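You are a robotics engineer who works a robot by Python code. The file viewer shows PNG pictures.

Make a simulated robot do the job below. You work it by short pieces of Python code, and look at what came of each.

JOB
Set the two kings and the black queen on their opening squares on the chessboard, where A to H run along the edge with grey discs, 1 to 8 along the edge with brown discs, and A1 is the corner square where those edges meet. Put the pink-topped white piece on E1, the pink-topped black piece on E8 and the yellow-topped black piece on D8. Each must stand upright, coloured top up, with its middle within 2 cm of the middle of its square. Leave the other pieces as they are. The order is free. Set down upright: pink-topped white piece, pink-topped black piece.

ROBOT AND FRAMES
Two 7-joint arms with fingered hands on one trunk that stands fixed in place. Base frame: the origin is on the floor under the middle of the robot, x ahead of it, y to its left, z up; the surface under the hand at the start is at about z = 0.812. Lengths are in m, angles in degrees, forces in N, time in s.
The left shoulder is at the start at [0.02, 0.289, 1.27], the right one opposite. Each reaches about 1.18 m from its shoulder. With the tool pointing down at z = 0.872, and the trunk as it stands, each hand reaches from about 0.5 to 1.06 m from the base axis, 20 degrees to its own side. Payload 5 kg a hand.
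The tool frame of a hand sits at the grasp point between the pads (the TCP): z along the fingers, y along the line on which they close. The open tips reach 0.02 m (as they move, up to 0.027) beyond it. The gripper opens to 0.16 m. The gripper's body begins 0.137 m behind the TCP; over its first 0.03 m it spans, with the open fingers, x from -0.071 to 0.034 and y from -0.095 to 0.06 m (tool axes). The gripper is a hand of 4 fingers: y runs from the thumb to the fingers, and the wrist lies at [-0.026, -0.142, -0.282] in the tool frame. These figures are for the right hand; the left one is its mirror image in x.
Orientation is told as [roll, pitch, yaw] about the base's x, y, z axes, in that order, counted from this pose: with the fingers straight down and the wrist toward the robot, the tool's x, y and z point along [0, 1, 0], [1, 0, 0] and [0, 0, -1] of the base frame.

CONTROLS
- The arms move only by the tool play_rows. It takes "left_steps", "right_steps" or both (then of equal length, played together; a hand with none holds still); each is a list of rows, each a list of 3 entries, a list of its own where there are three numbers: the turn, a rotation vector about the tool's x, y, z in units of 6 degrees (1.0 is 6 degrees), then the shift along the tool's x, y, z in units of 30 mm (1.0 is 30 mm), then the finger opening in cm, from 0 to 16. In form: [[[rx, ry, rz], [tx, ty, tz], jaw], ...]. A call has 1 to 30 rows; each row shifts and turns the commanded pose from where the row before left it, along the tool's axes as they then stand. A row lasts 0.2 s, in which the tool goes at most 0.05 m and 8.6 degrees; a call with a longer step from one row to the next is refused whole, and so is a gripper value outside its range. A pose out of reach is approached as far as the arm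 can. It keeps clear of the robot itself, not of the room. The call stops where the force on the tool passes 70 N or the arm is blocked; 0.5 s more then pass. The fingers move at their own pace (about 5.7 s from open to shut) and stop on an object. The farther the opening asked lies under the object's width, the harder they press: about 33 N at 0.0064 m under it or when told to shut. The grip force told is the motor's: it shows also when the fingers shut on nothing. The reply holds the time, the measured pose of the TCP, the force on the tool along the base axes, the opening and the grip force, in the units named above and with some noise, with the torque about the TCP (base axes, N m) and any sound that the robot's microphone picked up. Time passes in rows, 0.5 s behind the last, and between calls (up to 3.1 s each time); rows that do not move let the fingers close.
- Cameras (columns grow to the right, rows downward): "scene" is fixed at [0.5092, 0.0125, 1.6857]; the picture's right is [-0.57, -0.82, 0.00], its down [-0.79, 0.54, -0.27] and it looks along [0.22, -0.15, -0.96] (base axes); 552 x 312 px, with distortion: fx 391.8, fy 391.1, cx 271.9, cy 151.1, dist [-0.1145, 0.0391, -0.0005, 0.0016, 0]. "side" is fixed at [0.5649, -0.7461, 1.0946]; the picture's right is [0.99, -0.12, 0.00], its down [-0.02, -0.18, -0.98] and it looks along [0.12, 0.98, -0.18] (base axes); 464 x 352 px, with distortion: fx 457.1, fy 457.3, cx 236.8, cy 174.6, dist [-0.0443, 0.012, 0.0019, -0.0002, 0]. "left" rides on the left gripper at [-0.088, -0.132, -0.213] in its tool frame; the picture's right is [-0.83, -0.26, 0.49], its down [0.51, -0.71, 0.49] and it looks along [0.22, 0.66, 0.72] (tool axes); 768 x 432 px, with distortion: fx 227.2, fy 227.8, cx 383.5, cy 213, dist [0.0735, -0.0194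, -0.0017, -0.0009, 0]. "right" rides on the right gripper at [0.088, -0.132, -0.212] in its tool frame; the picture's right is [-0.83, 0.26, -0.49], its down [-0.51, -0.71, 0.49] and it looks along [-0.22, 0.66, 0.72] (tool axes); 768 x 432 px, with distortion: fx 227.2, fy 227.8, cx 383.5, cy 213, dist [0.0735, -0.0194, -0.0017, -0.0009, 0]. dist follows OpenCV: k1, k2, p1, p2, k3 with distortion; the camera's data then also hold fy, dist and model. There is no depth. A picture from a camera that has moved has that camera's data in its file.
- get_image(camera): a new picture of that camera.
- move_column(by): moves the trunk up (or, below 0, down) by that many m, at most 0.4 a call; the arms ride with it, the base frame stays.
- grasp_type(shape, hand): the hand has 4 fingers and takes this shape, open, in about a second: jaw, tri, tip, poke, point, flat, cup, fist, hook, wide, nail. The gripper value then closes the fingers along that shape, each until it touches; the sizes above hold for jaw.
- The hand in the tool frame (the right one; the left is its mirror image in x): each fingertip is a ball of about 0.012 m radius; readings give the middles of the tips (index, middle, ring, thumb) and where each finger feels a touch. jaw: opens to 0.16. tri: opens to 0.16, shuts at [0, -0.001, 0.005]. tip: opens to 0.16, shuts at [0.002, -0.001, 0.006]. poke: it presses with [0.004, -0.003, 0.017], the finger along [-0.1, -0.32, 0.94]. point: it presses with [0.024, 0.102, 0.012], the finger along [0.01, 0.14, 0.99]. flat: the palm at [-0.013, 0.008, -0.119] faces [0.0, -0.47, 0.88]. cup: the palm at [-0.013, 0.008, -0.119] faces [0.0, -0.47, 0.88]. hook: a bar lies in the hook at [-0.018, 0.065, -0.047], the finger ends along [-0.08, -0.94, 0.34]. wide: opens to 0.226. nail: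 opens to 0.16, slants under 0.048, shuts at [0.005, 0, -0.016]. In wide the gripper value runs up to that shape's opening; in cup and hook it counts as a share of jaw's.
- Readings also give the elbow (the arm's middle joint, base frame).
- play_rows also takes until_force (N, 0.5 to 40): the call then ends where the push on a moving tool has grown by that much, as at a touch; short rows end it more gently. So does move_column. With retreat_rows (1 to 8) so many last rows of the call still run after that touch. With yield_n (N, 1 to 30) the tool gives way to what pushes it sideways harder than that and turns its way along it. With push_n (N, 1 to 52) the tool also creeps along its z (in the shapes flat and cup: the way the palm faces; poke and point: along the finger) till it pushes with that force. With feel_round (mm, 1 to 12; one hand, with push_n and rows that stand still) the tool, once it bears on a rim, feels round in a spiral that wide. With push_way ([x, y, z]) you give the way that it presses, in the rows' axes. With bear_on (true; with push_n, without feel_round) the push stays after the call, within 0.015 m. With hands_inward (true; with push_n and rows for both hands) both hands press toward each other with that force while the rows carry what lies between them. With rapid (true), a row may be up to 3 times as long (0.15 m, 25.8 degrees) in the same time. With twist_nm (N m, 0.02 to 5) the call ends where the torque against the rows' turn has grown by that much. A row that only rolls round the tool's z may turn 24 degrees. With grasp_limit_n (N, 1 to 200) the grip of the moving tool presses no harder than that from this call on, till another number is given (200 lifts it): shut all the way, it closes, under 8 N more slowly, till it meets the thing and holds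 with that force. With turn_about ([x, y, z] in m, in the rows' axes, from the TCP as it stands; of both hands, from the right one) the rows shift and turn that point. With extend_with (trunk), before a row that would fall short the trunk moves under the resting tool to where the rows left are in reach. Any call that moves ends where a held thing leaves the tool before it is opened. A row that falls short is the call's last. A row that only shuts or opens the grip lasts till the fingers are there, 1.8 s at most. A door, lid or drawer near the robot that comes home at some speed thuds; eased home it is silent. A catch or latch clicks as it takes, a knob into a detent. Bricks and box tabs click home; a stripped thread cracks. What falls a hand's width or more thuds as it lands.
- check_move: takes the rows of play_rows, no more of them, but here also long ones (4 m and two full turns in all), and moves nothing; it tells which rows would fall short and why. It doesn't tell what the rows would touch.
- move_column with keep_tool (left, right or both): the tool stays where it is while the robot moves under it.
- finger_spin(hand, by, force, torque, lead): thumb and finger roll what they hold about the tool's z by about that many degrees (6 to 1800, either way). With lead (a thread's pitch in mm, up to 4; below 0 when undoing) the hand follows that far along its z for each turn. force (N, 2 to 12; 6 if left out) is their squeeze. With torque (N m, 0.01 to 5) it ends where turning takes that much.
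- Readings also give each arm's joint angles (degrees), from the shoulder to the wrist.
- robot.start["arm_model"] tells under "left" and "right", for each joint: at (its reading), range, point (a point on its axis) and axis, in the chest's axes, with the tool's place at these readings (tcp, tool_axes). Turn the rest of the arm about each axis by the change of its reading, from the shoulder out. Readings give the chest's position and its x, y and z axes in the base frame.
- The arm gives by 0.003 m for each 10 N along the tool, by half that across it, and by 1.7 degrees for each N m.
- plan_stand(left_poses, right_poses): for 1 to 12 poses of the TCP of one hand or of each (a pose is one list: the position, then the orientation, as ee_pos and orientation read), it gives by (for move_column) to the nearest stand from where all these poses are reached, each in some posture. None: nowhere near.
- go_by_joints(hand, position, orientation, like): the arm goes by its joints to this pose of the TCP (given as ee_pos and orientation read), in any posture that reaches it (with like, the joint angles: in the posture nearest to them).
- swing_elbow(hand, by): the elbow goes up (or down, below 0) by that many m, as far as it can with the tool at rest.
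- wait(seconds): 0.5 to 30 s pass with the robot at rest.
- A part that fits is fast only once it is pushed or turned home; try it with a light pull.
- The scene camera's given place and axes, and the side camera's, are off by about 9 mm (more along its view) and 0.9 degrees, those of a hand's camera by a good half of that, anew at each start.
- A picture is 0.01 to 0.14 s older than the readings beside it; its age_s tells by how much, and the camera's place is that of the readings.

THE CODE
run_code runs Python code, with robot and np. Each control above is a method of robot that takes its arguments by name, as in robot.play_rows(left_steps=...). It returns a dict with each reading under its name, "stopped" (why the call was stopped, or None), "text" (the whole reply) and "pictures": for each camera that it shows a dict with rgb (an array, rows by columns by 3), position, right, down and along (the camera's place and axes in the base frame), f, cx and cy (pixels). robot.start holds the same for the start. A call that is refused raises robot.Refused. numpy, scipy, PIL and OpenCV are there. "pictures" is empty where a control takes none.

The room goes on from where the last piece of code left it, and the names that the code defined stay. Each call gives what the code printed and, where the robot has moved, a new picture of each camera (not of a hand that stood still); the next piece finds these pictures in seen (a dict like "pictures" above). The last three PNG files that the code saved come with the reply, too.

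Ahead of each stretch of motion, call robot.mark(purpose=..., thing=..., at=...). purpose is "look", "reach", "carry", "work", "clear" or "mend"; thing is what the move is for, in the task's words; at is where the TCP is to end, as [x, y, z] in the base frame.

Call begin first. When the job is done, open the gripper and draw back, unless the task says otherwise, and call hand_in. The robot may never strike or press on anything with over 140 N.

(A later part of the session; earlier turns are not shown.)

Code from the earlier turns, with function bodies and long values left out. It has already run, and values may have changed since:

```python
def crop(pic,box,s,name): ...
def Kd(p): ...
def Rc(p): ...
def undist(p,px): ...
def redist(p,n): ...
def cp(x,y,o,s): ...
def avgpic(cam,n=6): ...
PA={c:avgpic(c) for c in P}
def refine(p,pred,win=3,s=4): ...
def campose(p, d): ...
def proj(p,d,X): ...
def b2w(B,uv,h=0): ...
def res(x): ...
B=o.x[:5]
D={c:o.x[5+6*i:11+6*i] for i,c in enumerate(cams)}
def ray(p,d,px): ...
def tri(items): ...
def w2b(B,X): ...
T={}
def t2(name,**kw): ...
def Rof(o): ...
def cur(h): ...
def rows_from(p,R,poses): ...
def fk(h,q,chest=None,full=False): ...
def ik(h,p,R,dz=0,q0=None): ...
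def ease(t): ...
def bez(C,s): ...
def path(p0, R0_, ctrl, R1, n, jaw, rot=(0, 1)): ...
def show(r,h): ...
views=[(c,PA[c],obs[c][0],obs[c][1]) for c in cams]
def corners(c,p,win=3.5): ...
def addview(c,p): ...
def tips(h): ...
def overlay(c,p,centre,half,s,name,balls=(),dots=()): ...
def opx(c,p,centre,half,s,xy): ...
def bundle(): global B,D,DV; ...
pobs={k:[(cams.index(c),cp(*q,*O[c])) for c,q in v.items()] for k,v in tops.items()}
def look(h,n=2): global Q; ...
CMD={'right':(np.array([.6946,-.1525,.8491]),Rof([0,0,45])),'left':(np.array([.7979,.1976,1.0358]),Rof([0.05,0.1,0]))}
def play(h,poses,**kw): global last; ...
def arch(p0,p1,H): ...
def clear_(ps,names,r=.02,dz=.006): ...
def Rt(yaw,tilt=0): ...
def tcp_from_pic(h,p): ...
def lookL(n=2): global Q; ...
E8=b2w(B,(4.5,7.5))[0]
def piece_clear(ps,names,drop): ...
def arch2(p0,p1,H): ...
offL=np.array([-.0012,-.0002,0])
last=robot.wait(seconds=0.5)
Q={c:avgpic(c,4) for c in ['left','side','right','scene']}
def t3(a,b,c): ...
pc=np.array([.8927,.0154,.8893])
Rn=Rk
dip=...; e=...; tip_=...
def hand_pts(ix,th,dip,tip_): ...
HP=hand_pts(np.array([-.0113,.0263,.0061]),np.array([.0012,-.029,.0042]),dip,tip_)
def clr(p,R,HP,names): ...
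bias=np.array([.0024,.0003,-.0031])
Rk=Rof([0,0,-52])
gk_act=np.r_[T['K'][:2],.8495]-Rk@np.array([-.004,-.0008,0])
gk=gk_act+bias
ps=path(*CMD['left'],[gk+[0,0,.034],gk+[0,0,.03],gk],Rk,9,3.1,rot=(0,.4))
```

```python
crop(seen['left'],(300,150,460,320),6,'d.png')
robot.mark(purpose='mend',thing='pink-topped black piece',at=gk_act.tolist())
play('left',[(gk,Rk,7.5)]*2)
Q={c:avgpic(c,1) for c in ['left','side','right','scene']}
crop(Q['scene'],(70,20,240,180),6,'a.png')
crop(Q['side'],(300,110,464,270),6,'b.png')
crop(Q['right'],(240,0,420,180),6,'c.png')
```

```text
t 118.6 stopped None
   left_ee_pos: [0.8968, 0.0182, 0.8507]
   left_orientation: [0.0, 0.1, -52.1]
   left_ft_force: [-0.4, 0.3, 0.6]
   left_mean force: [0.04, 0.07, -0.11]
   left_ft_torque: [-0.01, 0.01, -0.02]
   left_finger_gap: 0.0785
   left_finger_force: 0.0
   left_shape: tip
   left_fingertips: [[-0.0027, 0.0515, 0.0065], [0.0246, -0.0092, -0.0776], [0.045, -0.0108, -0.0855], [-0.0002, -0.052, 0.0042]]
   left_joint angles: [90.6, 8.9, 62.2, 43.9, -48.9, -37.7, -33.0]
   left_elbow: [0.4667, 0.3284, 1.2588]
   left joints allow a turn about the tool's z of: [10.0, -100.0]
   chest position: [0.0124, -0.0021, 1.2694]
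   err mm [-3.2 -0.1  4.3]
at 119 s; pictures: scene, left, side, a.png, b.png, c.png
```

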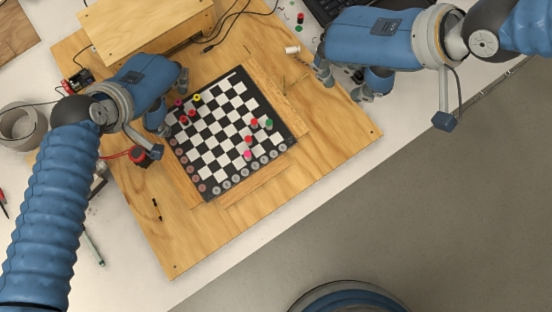

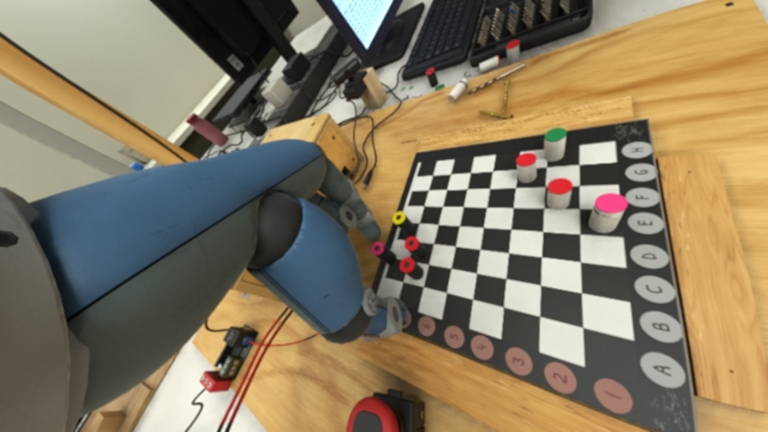

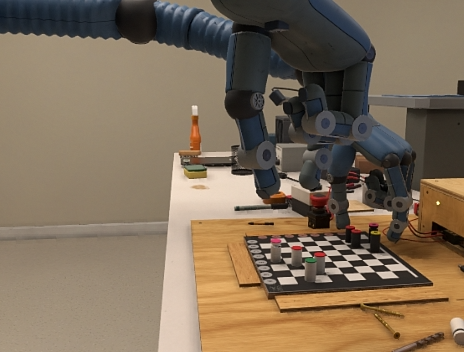

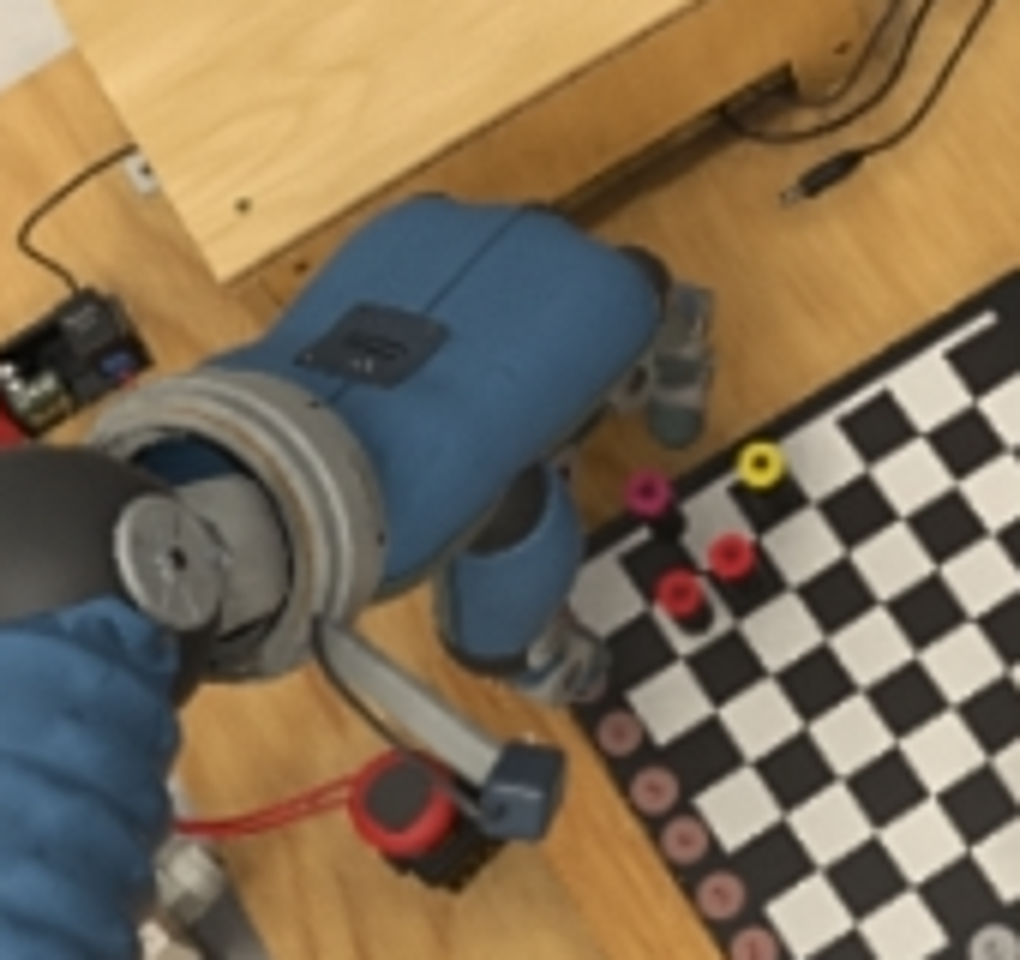

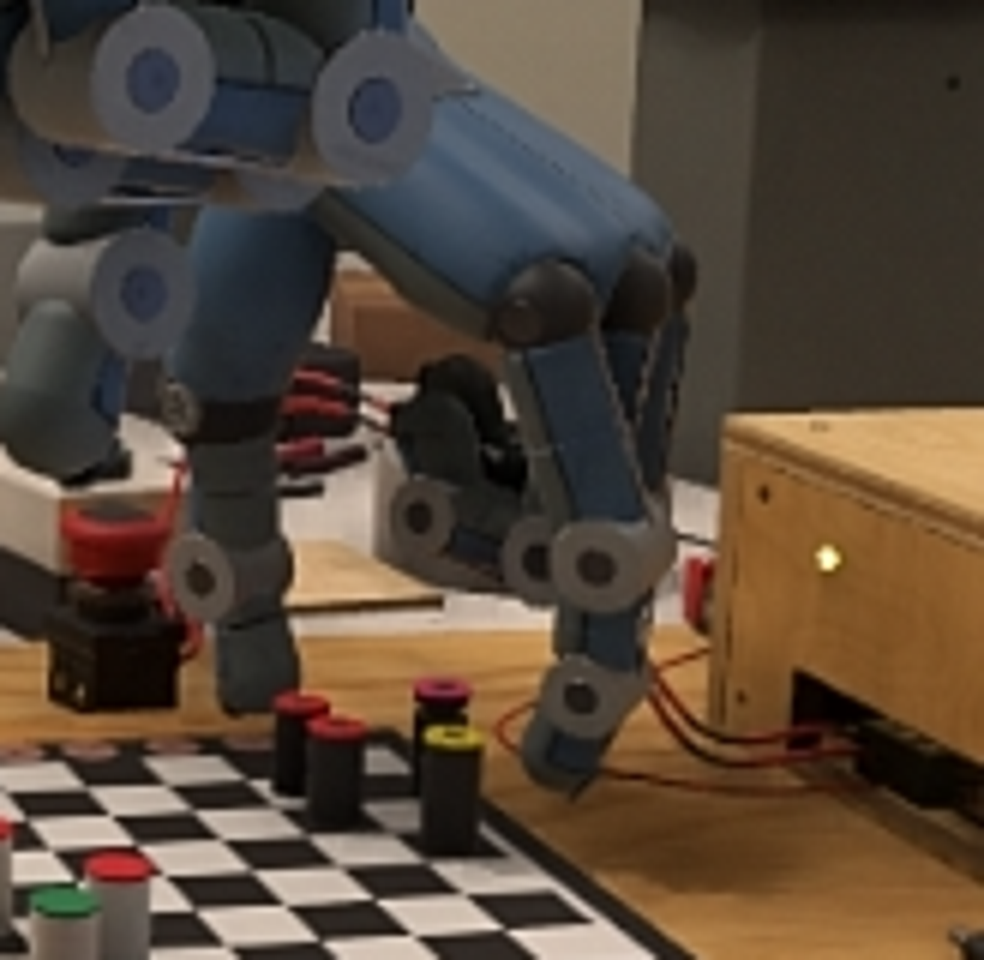

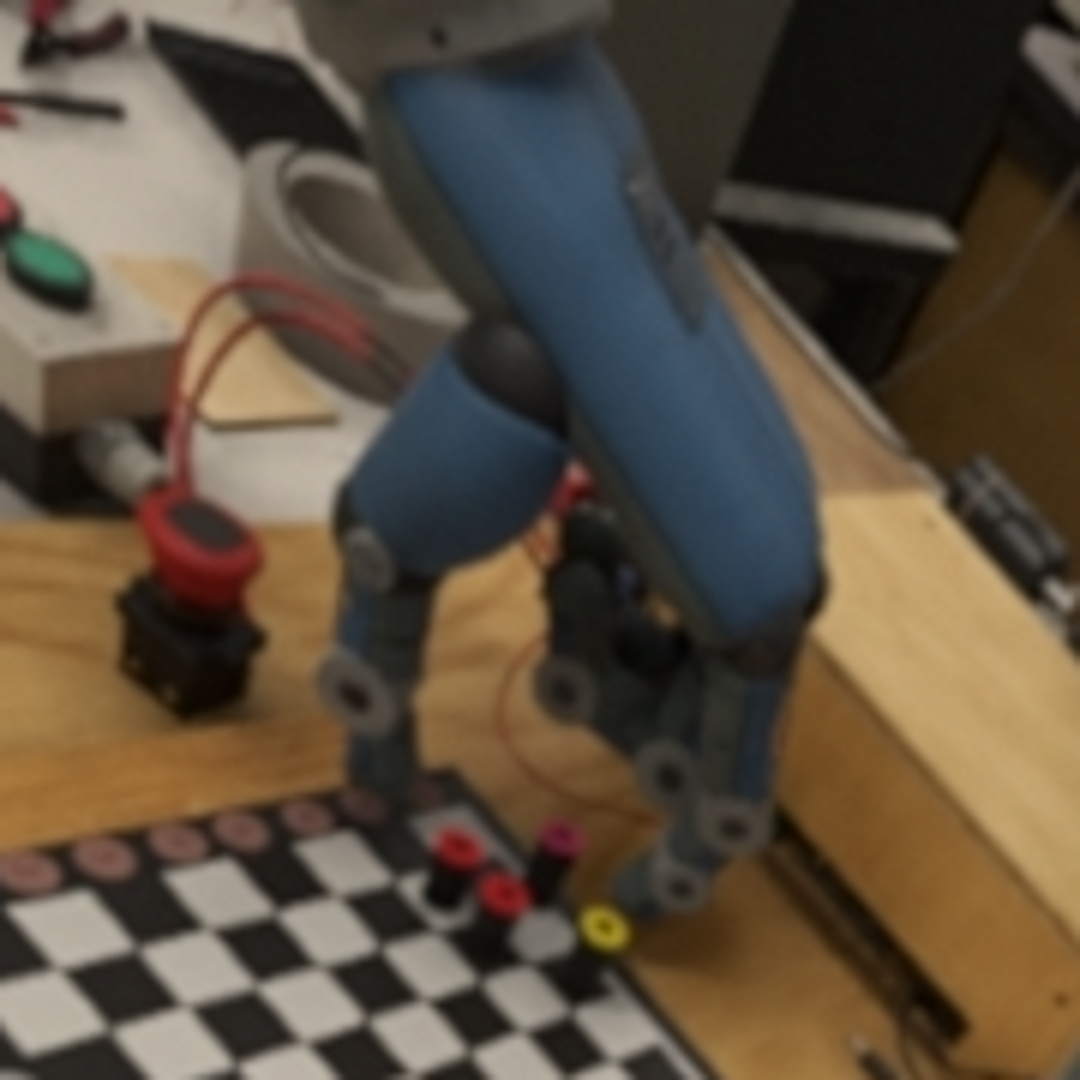

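```python
T['K'],e=t3((649,491),(442,689),(561,837)); pobs.pop('K',None); print('K',T['K'],w2b(B,T['K']),e)
print(last['right_fingertips'])
HPn=hand_pts(np.array([-.002,.030,.0065]),np.array([0,-.031,.0042]),dip+[.008,.003,0],tip_+[0,-.002,0])
for yaw in [-65,-60,-55,-50,-45]:
    R=Rof([0,0,yaw]); p=np.r_[T['K'][:2],.851]-R@offL; print(yaw,p.round(4),clr(p,R,HPn,['K','Y','rB7','rC7']),ik('left',p,R)[0].round(0))
Rk2=Rof([0,0,-58]); gk_act=np.r_[T['K'][:2],.8495]-Rk2@offL; bias=np.array([.003,0,-.004]); gk2=gk_act+bias
ps=path(gk,Rk,[gk+[0,0,.04],gk+[0,0,.05],np.r_[gk2[:2],.905]],Rk2,9,7.5,rot=(.5,1))
chk=robot.check_move(left_steps=rows_from(*CMD['left'],ps+[(gk2,Rk2,3.6)]))['text']; print(chk)
if chk.startswith('every row is in reach'):
    robot.mark(purpose='mend',thing='pink-topped black piece',at=[gk_act[0],gk_act[1],.909])
    play('left',ps)
    last=robot.grasp_type(shape='tip',hand='left'); show(last,'left')
```

```text
K [0.90110749 0.00248154 0.85707762] [1.97858807 8.00312756 0.03454336] [np.float64(0.12), np.float64(0.22), np.float64(0.27)]
[[0.0016, 0.029, 0.0072], [-0.016, -0.006, -0.0738], [-0.0453, -0.0105, -0.0865], [0.0007, -0.0306, 0.004]]
-65 [0.9023 0.0028 0.851 ] {'K': (8.9, 'thumb'), 'Y': (8.2, 'dip'), 'rB7': (10.2, 'thumb'), 'rC7': (26.4, 'thumb')} [ 82.  -5.  74.   9. -43. -58. -63.]
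-60 [0.9022 0.0029 0.851 ] {'K': (8.9, 'thumb'), 'Y': (11.3, 'dip'), 'rB7': (7.5, 'thumb'), 'rC7': (24.1, 'thumb')} [ 85.   1.  69.  24. -44. -50. -51.]
-55 [0.9022 0.003  0.851 ] {'K': (8.9, 'thumb'), 'Y': (14.4, 'dip'), 'rB7': (4.9, 'thumb'), 'rC7': (21.9, 'thumb')} [ 87.   4.  66.  33. -46. -44. -41.]
-50 [0.9022 0.0031 0.851 ] {'K': (8.9, 'thumb'), 'Y': (17.1, 'index'), 'rB7': (2.1, 'thumb'), 'rC7': (19.5, 'thumb')} [ 89.   5.  62.  38. -49. -39. -32.]
-45 [0.9021 0.0032 0.851 ] {'K': (8.9, 'thumb'), 'Y': (19.7, 'index'), 'rB7': (0.0, 'thumb'), 'rC7': (17.0, 'thumb')} [ 91.   6.  57.  43. -50. -34. -22.]
every row is in reach
left fingertips at the last pose, as now bent (base frame): [[0.929, -0.041, 0.843], [0.919, 0.025, 0.926], [0.935, 0.037, 0.935], [0.875, 0.048, 0.845]]
t 121.0 stopped None
   left_ee_pos: [0.9025, 0.0038, 0.908]
   left_orientation: [-0.3, 0.2, -58.1]
   left_ft_force: [0.7, -0.5, 0.5]
   left_ft_torque: [-0.01, 0.0, 0.01]
   left_finger_gap: 0.0786
   left_finger_force: 0.2
   left_shape: tip
   left_fingertips: [[-0.0018, 0.0529, 0.0066], [0.0246, -0.0092, -0.0776], [0.045, -0.0108, -0.0855], [0.0003, -0.0516, 0.0046]]
   left_joint angles: [92.0, 6.6, 67.6, 37.9, -47.5, -47.1, -40.6]
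   left_elbow: [0.4685, 0.3077, 1.2717]
   left joints allow a turn about the tool's z of: [0.0, -100.0]
   chest position: [0.0125, -0.0023, 1.2694]
   err mm [-2.7  0.9  3. ]
t 121.9 stopped None
   left_ee_pos: [0.9028, 0.0041, 0.908]
   left_orientation: [-0.2, 0.2, -58.1]
   left_ft_force: [0.0, -0.1, 0.3]
   left_ft_torque: [0.01, 0.04, -0.01]
   left_finger_gap: 0.1491
   left_finger_force: 0.1
   left_shape: tip
   left_fingertips: [[-0.0026, 0.0897, 0.0046], [0.0247, -0.0071, -0.0749], [0.045, -0.0108, -0.0855], [-0.0018, -0.0889, 0.004]]
   left_joint angles: [92.0, 6.6, 67.6, 37.9, -47.5, -47.0, -40.6]
   left_elbow: [0.4681, 0.308, 1.2723]
   chest position: [0.0125, -0.0022, 1.2694]
at 122 s; pictures: scene, left, side
```

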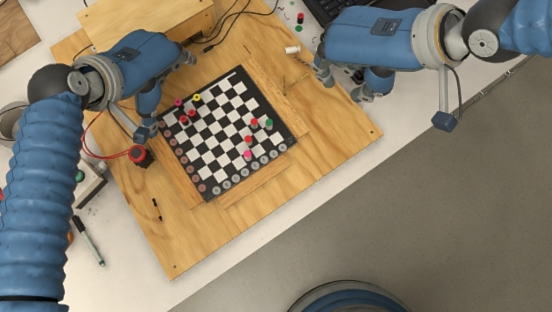

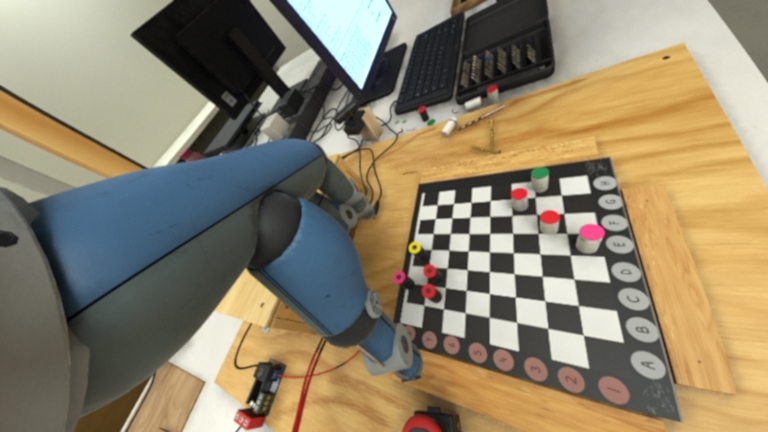

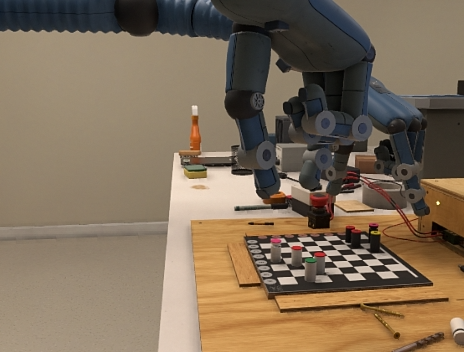

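```python
def onz(p,d,px,z):
    t,v=ray(p,d,px); return t+v*(z-t[2])/v[2]
fl=t2('box FL top',scene=cp(322,202,(0,0),3),left=cp(215,490,(350,0),3),side=cp(1003,50,(220,170),5))
fr=onz(PA['scene'],D['scene'],cp(642,12,(0,0),3),fl[2]); print(fr)
p,R=cur('left'); far=(p+R@np.array([.062,.112,-.02])); print(far)
if min(fl[0],fr[0])-far[0]>.012:
    last=robot.grasp_type(shape='jaw',hand='left'); show(last,'left')
    last=robot.grasp_type(shape='tip',hand='left'); show(last,'left')
```

```text
box FL top [1.0346 0.0924 0.9166] [np.float64(0.24), np.float64(0.25), np.float64(0.5)]
[ 1.03434896 -0.18658603  0.91662362]
[ 1.01471642 -0.05824301  0.92739238]
t 125.1 stopped None
   left_ee_pos: [0.9027, 0.0035, 0.9077]
   left_orientation: [-0.2, 0.1, -58.1]
   left_ft_force: [0.2, -0.5, 0.6]
   left_ft_torque: [0.03, 0.0, -0.03]
   left_finger_gap: 0.1482
   left_finger_force: 0.0
   left_shape: jaw
   left_fingertips: [[-0.0109, 0.0919, 0.0052], [0.0256, 0.0824, 0.007], [0.0489, 0.0776, 0.0029], [0.0001, -0.0942, 0.0029]]
   left_joint angles: [91.9, 6.5, 67.6, 37.8, -47.4, -47.1, -40.7]
   left_elbow: [0.4685, 0.3061, 1.2748]
   chest position: [0.0126, -0.0023, 1.2694]
t 126.3 stopped None
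   left_ee_pos: [0.903, 0.0043, 0.9084]
   left_orientation: [-0.1, 0.1, -58.0]
   left_ft_force: [0.0, 0.4, 0.7]
   left_ft_torque: [0.06, -0.03, 0.01]
   left_finger_gap: 0.1465
   left_finger_force: 0.0
   left_shape: tip
   left_fingertips: [[-0.0048, 0.0859, 0.0068], [0.018, -0.0039, -0.0686], [0.0448, -0.0113, -0.0785], [0.0001, -0.0942, 0.0029]]
   left_joint angles: [92.1, 6.6, 67.5, 38.1, -47.6, -46.8, -40.4]
   left_elbow: [0.4661, 0.3098, 1.2732]
   chest position: [0.0124, -0.0022, 1.2694]
at 127 s; pictures: scene, side
```

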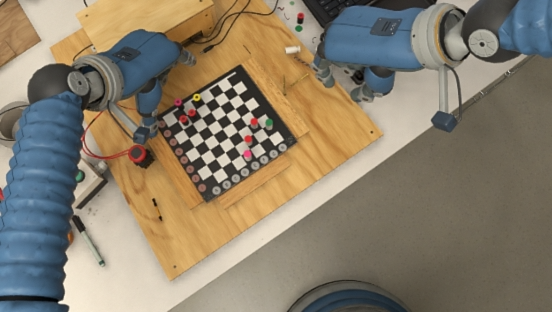

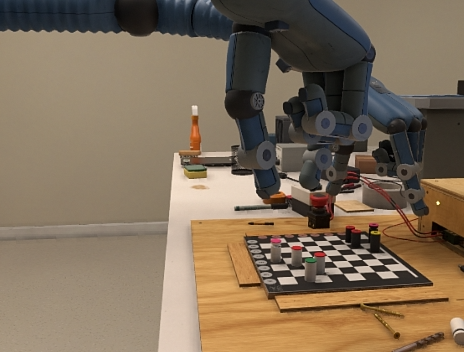

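```python
Rk2=Rof([0,0,-60]); gk_act=np.r_[T['K'][:2],.8495]-Rk2@offL; bias=np.array([.0027,-.0005,-.0035]); gk2=gk_act+bias
ps=path(*CMD['left'],[np.r_[gk2[:2],.882]],Rk2,22,2.7)
chk=robot.check_move(left_steps=rows_from(*CMD['left'],ps+[(gk2,Rk2,2.7)]))['text']; print(chk)
if chk.startswith('every row is in reach'):
    robot.mark(purpose='reach',thing='pink-topped black piece',at=gk_act.tolist())
    play('left',ps)
    print(gk_act); lookL(2)
```

```text
every row is in reach
left fingertips at the last pose, as now bent (base frame): [[0.946, -0.072, 0.843], [0.914, 0.017, 0.923], [0.936, 0.036, 0.936], [0.857, 0.084, 0.846]]
t 135.4 stopped None
   left_ee_pos: [0.9028, 0.0043, 0.886]
   left_orientation: [-0.3, 0.2, -60.3]
   left_ft_force: [0.4, -0.9, 0.5]
   left_ft_torque: [-0.03, 0.02, 0.03]
   left_finger_gap: 0.0273
   left_finger_force: 0.1
   left_shape: tip
   left_fingertips: [[-0.0018, 0.0252, 0.0067], [0.0152, -0.0066, -0.0742], [0.0447, -0.011, -0.0867], [0.0005, -0.0284, 0.0034]]
   left_joint angles: [89.3, 4.7, 68.8, 33.0, -46.1, -48.9, -46.1]
   left_elbow: [0.4693, 0.2925, 1.2519]
   left joints allow a turn about the tool's z of: [0.0, -110.0]
   chest position: [0.0126, -0.0024, 1.2694]
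   err mm [-2.1  1.9  4. ]
[0.90224672 0.00290833 0.8495    ]
settled tcp [0.9004 0.0035 0.8854] cmd [0.9049 0.0024 0.882 ]
at 135 s; pictures: scene, left, side, a.png, b.png, c.png
```

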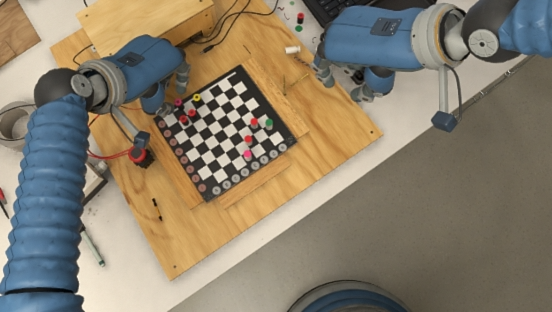

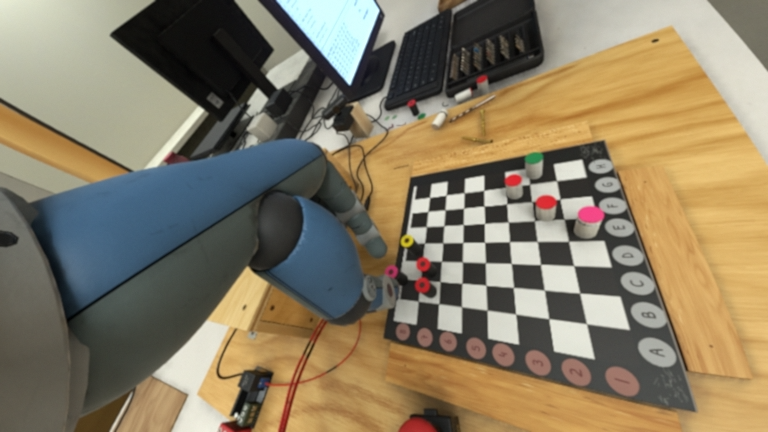

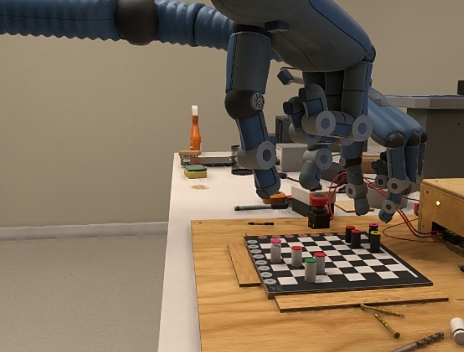

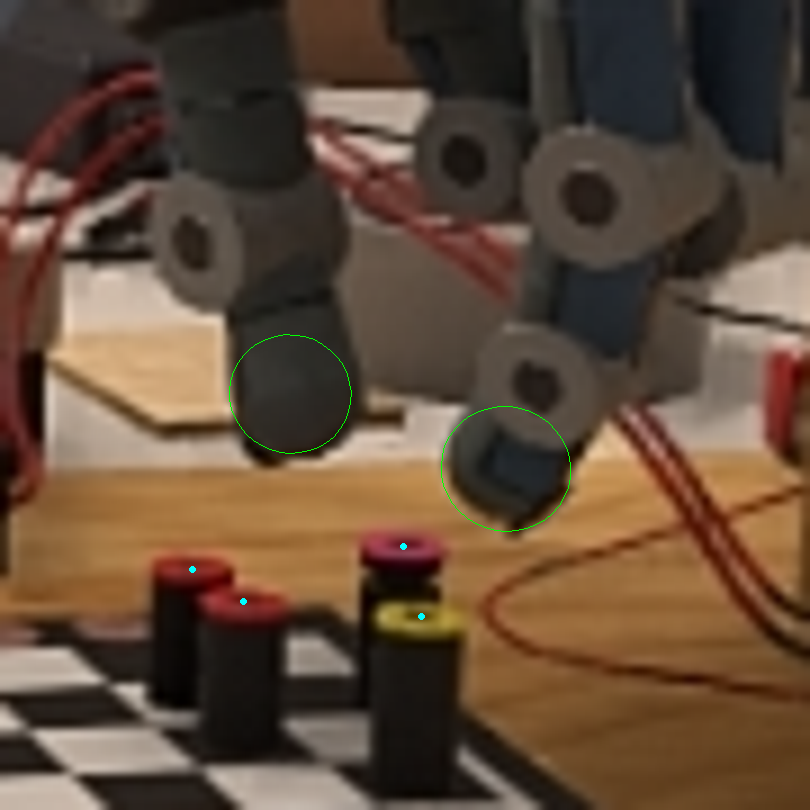

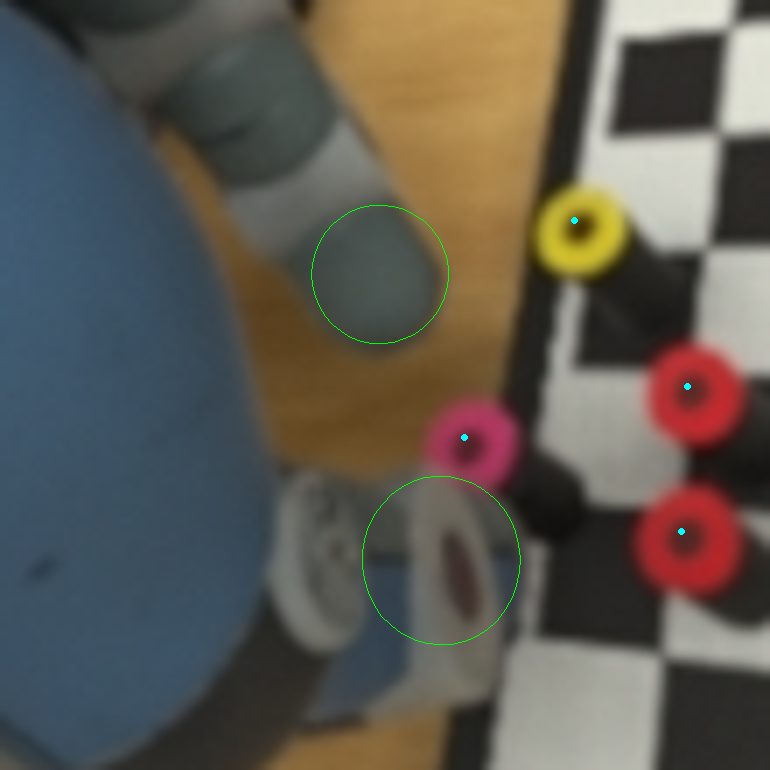

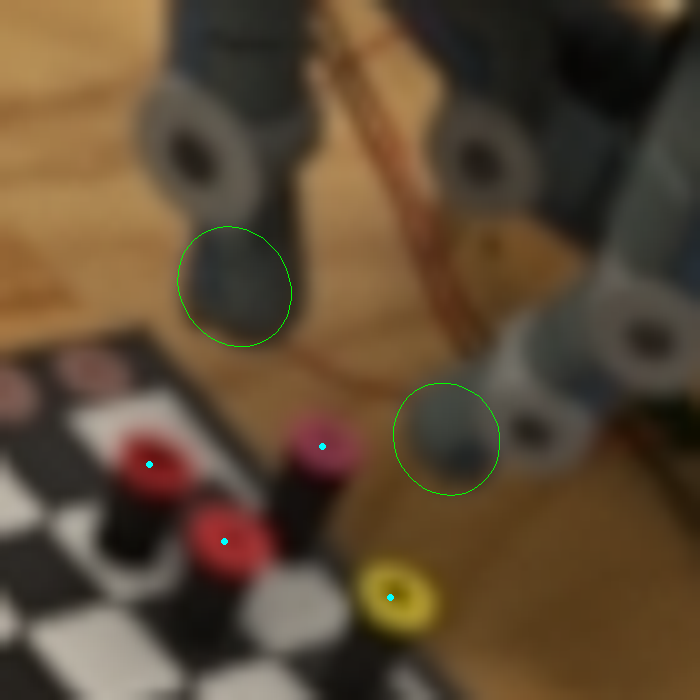

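```python
gk2=gk2+[0,-.0013,0]
robot.mark(purpose='reach',thing='pink-topped black piece',at=gk_act.tolist())
play('left',path(*CMD['left'],[gk2+[0,0,.03],gk2],Rk2,8,2.7))
def fingers_ok():
    f=np.array(last['left_fingertips']); return abs(f[0,0])<.006 and f[1,0]<.02 and abs(f[0,1]+f[3,1])<.008
print(cur('left')[0]-gk_act)
if fingers_ok() and np.linalg.norm((cur('left')[0]-gk_act)[:2])<.003:
    play('left',[(gk2,Rk2,0)],grasp_limit_n=6)
    if not fingers_ok(): play('left',[(gk2,Rk2,6)])
lookL(2); Q['scene']=avgpic('scene',2); overlay('scene',Q['scene'],cur('left')[0],35,10,'c.png',tips('left')[[0,3]],T.values())
```

```text
t 137.4 stopped None
   left_ee_pos: [0.9026, 0.0032, 0.849]
   left_orientation: [-0.3, 0.3, -60.3]
   left_ft_force: [0.0, -0.3, -0.6]
   left_ft_torque: [-0.01, -0.02, -0.01]
   left_finger_gap: 0.0273
   left_finger_force: 0.0
   left_shape: tip
   left_fingertips: [[-0.0018, 0.0252, 0.0067], [0.0152, -0.0066, -0.0742], [0.0447, -0.011, -0.0867], [0.0005, -0.0284, 0.0034]]
   left_joint angles: [86.1, 3.0, 68.8, 29.1, -45.1, -48.2, -49.1]
   left_elbow: [0.4673, 0.2812, 1.2299]
   left joints allow a turn about the tool's z of: [0.0, -100.0]
   chest position: [0.0125, -0.0023, 1.2694]
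   err mm [-2.3  2.1  3. ]
[ 0.00035328  0.00029167 -0.0005    ]
t 139.1 stopped None
   left_ee_pos: [0.9027, 0.003, 0.8491]
   left_orientation: [-0.3, 0.3, -60.3]
   left_ft_force: [-0.7, 0.3, -0.7]
   left_mean force: [0.22, -0.1, 0.07]
   left_ft_torque: [0.02, 0.0, 0.0]
   left_finger_gap: 0.0123
   left_finger_force: 6.5
   left_shape: tip
   left_fingertips: [[-0.0031, 0.0168, 0.0069], [0.0157, -0.0061, -0.0863], [0.0447, -0.0102, -0.0984], [-0.0005, -0.0209, 0.0045]]
   left_touch: [[-0.0021, 0.0065, 0.0077], -, -, [-0.0016, -0.0085, 0.0049]]
   left_joint angles: [86.1, 3.0, 68.8, 29.2, -45.1, -48.1, -49.1]
   left_elbow: [0.4673, 0.2812, 1.2299]
   left joints allow a turn about the tool's z of: [0.0, -100.0]
   chest position: [0.0125, -0.0023, 1.2694]
   err mm [-2.2  1.9  3.1]
settled tcp [0.9025 0.002  0.8475] cmd [0.9049 0.0011 0.846 ]
at 139 s; pictures: scene, left, side, a.png, b.png, c.png
```

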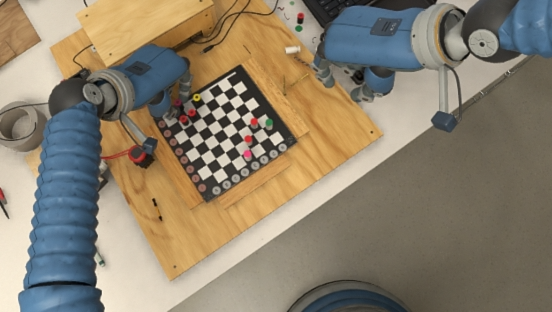

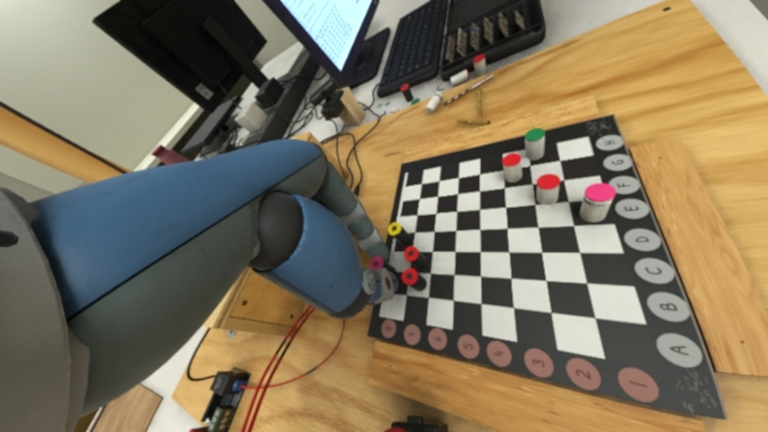

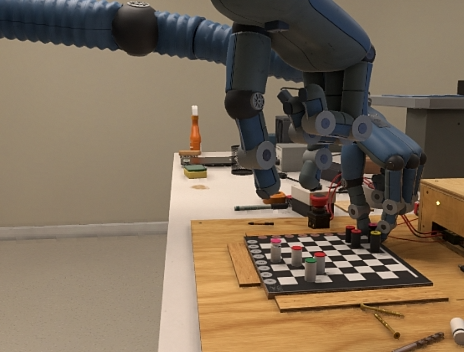

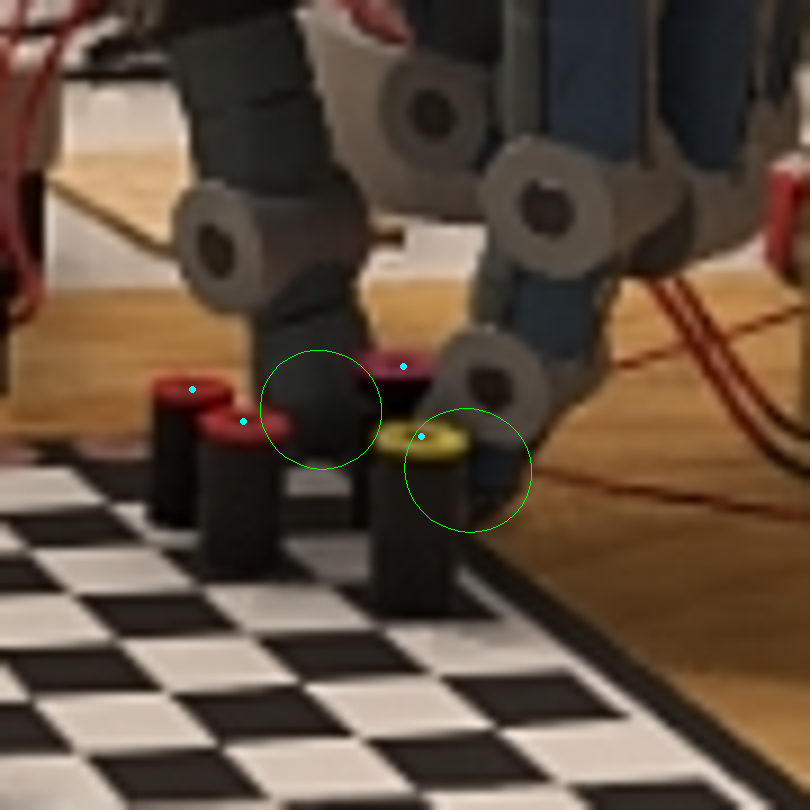

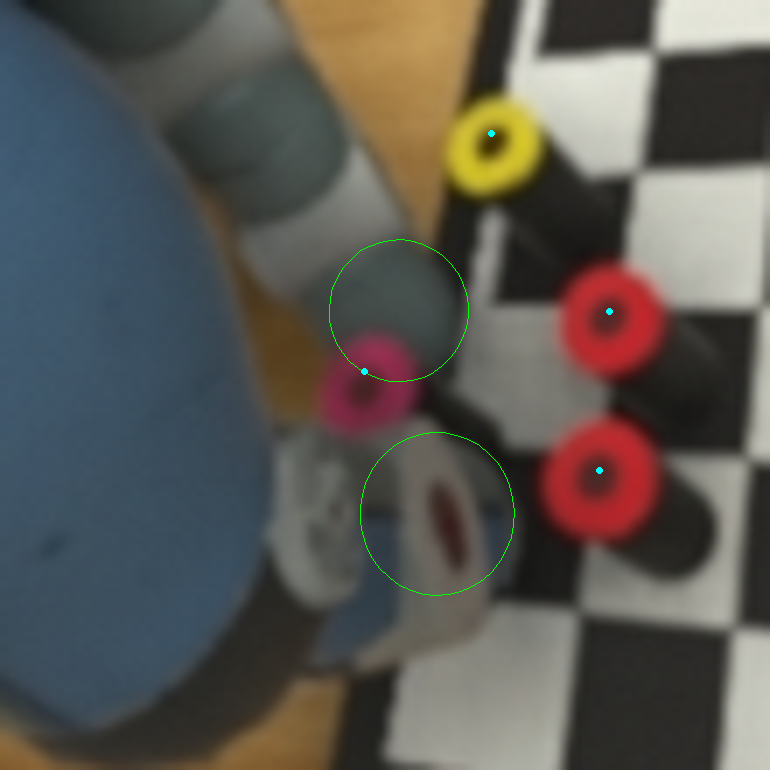

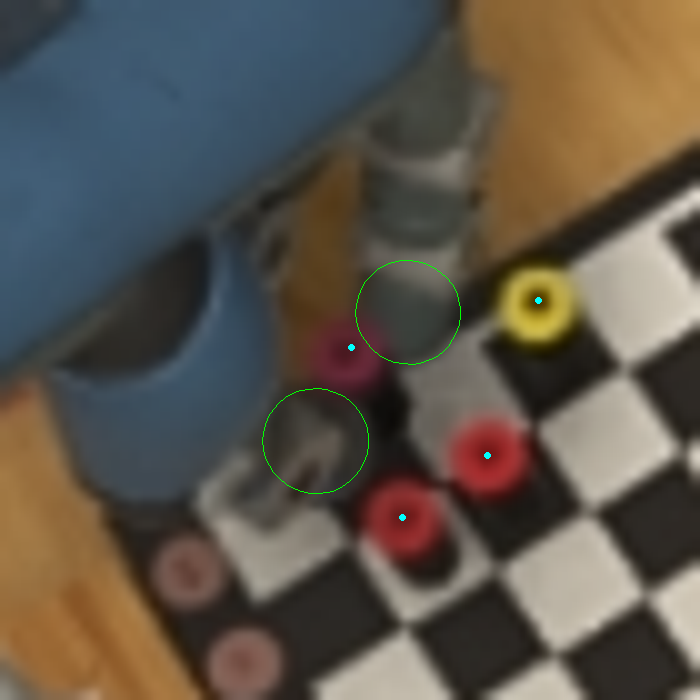

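```python
E8=b2w(B,(4.5,7.5))[0]; Re=Rof([0,0,-3])
ek_act=np.r_[E8[:2]+[0,-.002],.8491]-Re@np.array([-.0018,-.001,0]); ek=ek_act+[.0018,-.0005,-.0031]
HPc=hand_pts(np.array([-.003,.017,.0069]),np.array([0,-.021,.0045]),dip+[.008,-.008,0],tip_+[0,.007,0])
print(E8,ek_act,clr(ek_act,Re,HPc,['Y']))
ps=path(gk2,Rk2,arch2(gk2,ek+[0,0,.036],.915),Re,24,0,rot=(.25,.9))
print(min(clr(p+[0,0,.003],R,HPc,['Y'])['Y'] for p,R,j in ps),piece_clear(ps,['Y','rB7','rC7'],.0235))
chk=robot.check_move(left_steps=rows_from(*CMD['left'],ps+[(ek,Re,0)]))['text']; print(chk)
print(max(np.linalg.norm(r_[0])*6 for r_ in rows_from(*CMD['left'],ps)))
if chk.startswith('every row is in reach'):
    robot.mark(purpose='carry',thing='pink-topped black piece',at=ek_act.tolist())
    play('left',ps)
    T['K']=E8+[0,0,.0343]
    lookL()
```

```text
[ 0.88851519 -0.06155195  0.82253425] [ 0.88960803 -0.06180675  0.8491    ] {'Y': (6.4, 'thumb')}
(11.7, 'dip') {'Y': np.float64(8.7), 'rB7': np.float64(26.8), 'rC7': np.float64(24.5)}
every row is in reach
left fingertips at the last pose, as now bent (base frame): [[0.906, -0.065, 0.842], [0.884, -0.045, 0.935], [0.882, -0.015, 0.947], [0.868, -0.06, 0.844]]
5.723071505033031
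t 144.7 stopped None
   left_ee_pos: [0.8897, -0.0603, 0.8864]
   left_orientation: [0.1, -0.1, -3.1]
   left_ft_force: [0.4, -0.3, -0.5]
   left_ft_torque: [0.03, 0.05, -0.01]
   left_finger_gap: 0.0135
   left_finger_force: 6.3
   left_shape: tip
   left_fingertips: [[-0.0031, 0.0168, 0.0069], [0.015, -0.0032, -0.0927], [0.0462, -0.0066, -0.1036], [-0.0002, -0.0209, 0.0039]]
   left_touch: [[-0.0016, 0.0069, 0.0051], -, -, [-0.0003, -0.009, 0.0046]]
   left_joint angles: [110.4, -15.8, 20.6, 56.9, -58.5, -26.6, 61.9]
   left_elbow: [0.4315, 0.1537, 1.3875]
   left joints allow a turn about the tool's z of: [60.0, -40.0]
   chest position: [0.0104, -0.0034, 1.2674]
   err mm [-1.7  2.   4.4]
settled tcp [ 0.8903 -0.0621  0.885 ] cmd [ 0.8914 -0.0623  0.882 ]
at 145 s; pictures: scene, left, side, a.png, b.png, c.png
```

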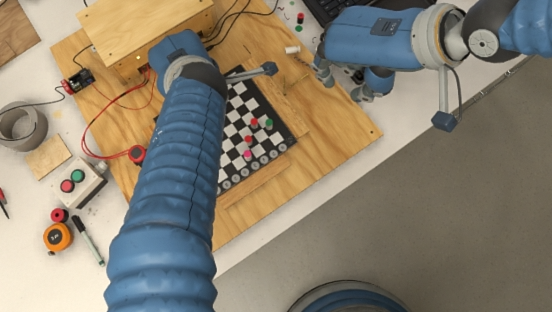

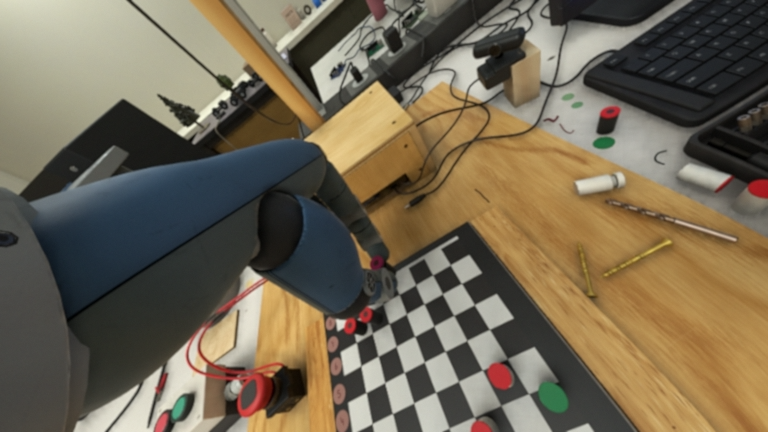

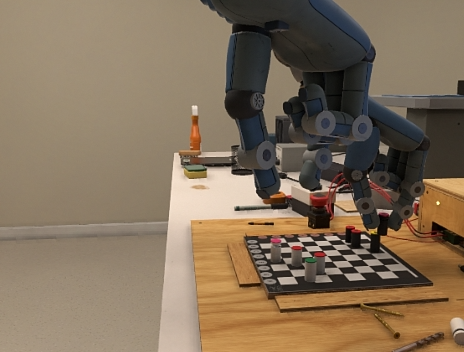

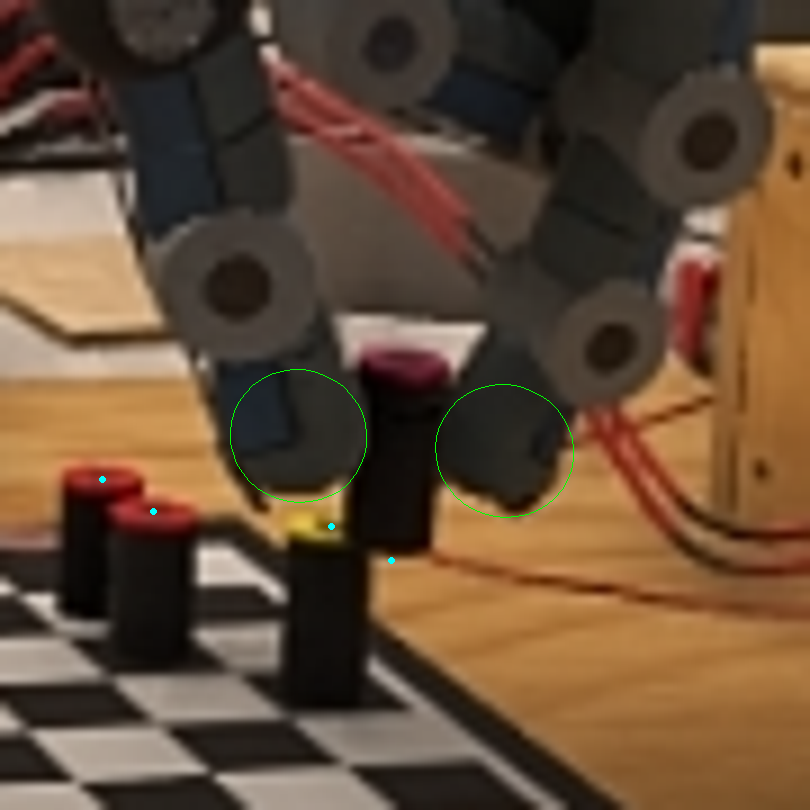

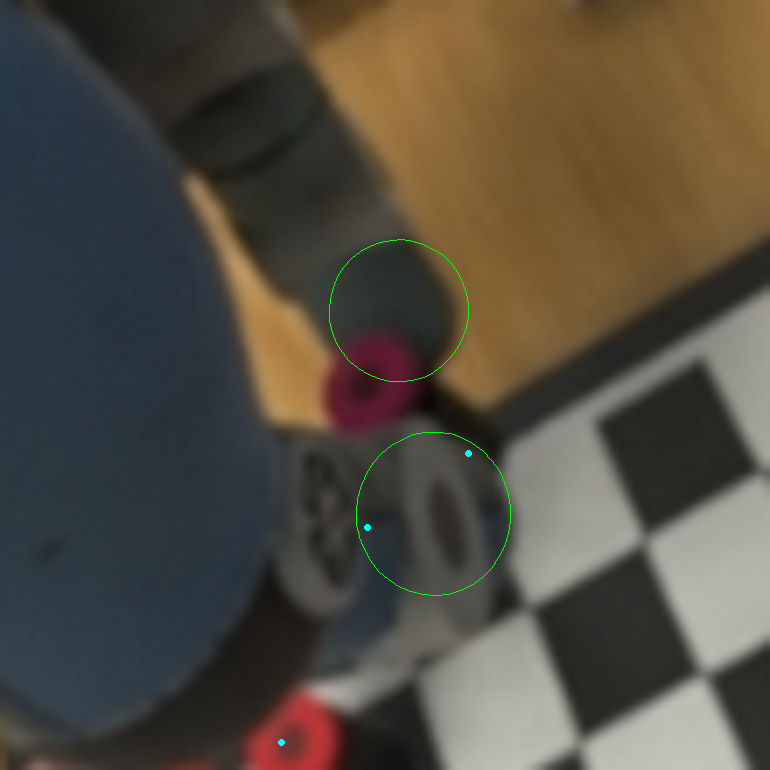

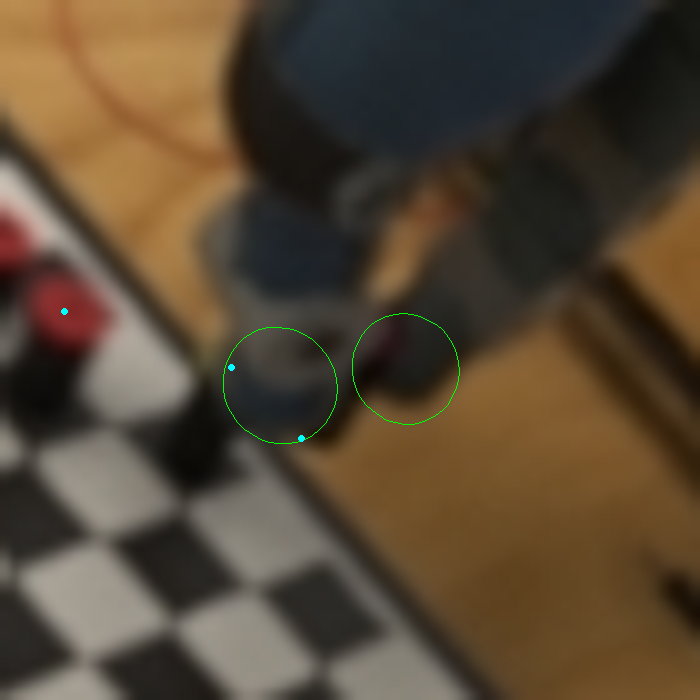

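```python
ek=ek+[0,-.002,0]
robot.mark(purpose='carry',thing='pink-topped black piece',at=ek_act.tolist())
play('left',path(*CMD['left'],[ek+[0,0,.032],ek+[0,0,.028],ek+[0,0,.003]],Re,7,0))
play('left',[(ek+[0,0,.003-.001*i],Re,0) for i in range(1,6)],until_force=2)
lookL();
```

```text
t 146.5 stopped None
   left_ee_pos: [0.8884, -0.0614, 0.8526]
   left_orientation: [0.1, 0.0, -3.1]
   left_ft_force: [0.0, 0.2, 0.3]
   left_ft_torque: [0.01, 0.0, -0.01]
   left_finger_gap: 0.0135
   left_finger_force: 6.2
   left_shape: tip
   left_fingertips: [[-0.0031, 0.0168, 0.0069], [0.015, -0.0032, -0.0927], [0.0462, -0.0066, -0.1036], [-0.0002, -0.0209, 0.0039]]
   left_touch: [[-0.0014, 0.0074, 0.0062], -, -, [-0.0012, -0.0092, 0.0035]]
   left_joint angles: [107.2, -17.1, 18.3, 55.0, -58.8, -25.1, 63.3]
   left_elbow: [0.4361, 0.1471, 1.365]
   left joints allow a turn about the tool's z of: [50.0, -40.0]
   chest position: [0.0104, -0.0034, 1.2674]
   err mm [-3.   2.9  3.6]
t 148.2 stopped stopped in row 5 (left hand): the force on the tool changed by as much as was asked; the commanded pose now lies on the row's line, as far along as the tool got
   left_ee_pos: [0.8887, -0.0614, 0.8477]
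   left_orientation: [0.1, -0.1, -3.1]
   left_ft_force: [-0.6, -1.1, 0.8]
   left_ft_torque: [0.02, -0.04, -0.01]
   left_finger_gap: 0.0134
   left_finger_force: 5.6
   left_shape: tip
   left_fingertips: [[-0.0031, 0.0168, 0.0069], [0.015, -0.0032, -0.0927], [0.0462, -0.0066, -0.1036], [-0.0002, -0.0209, 0.0039]]
   left_touch: [[-0.0016, 0.0079, 0.0059], -, -, [-0.0006, -0.0093, 0.0044]]
   left_joint angles: [107.0, -17.3, 17.8, 55.1, -58.8, -24.6, 63.7]
   left_elbow: [0.4327, 0.1458, 1.3616]
   left joints allow a turn about the tool's z of: [50.0, -40.0]
   chest position: [0.0103, -0.0035, 1.2674]
   stopped in row 5 (left hand): the force on the tool changed by as much as was asked; the commanded pose now lies on the row's line, as far along as the tool got
settled tcp [ 0.889  -0.062   0.8491] cmd [ 0.8887 -0.0614  0.8477]
at 148 s; pictures: scene, left, side, a.png, b.png, c.png
```

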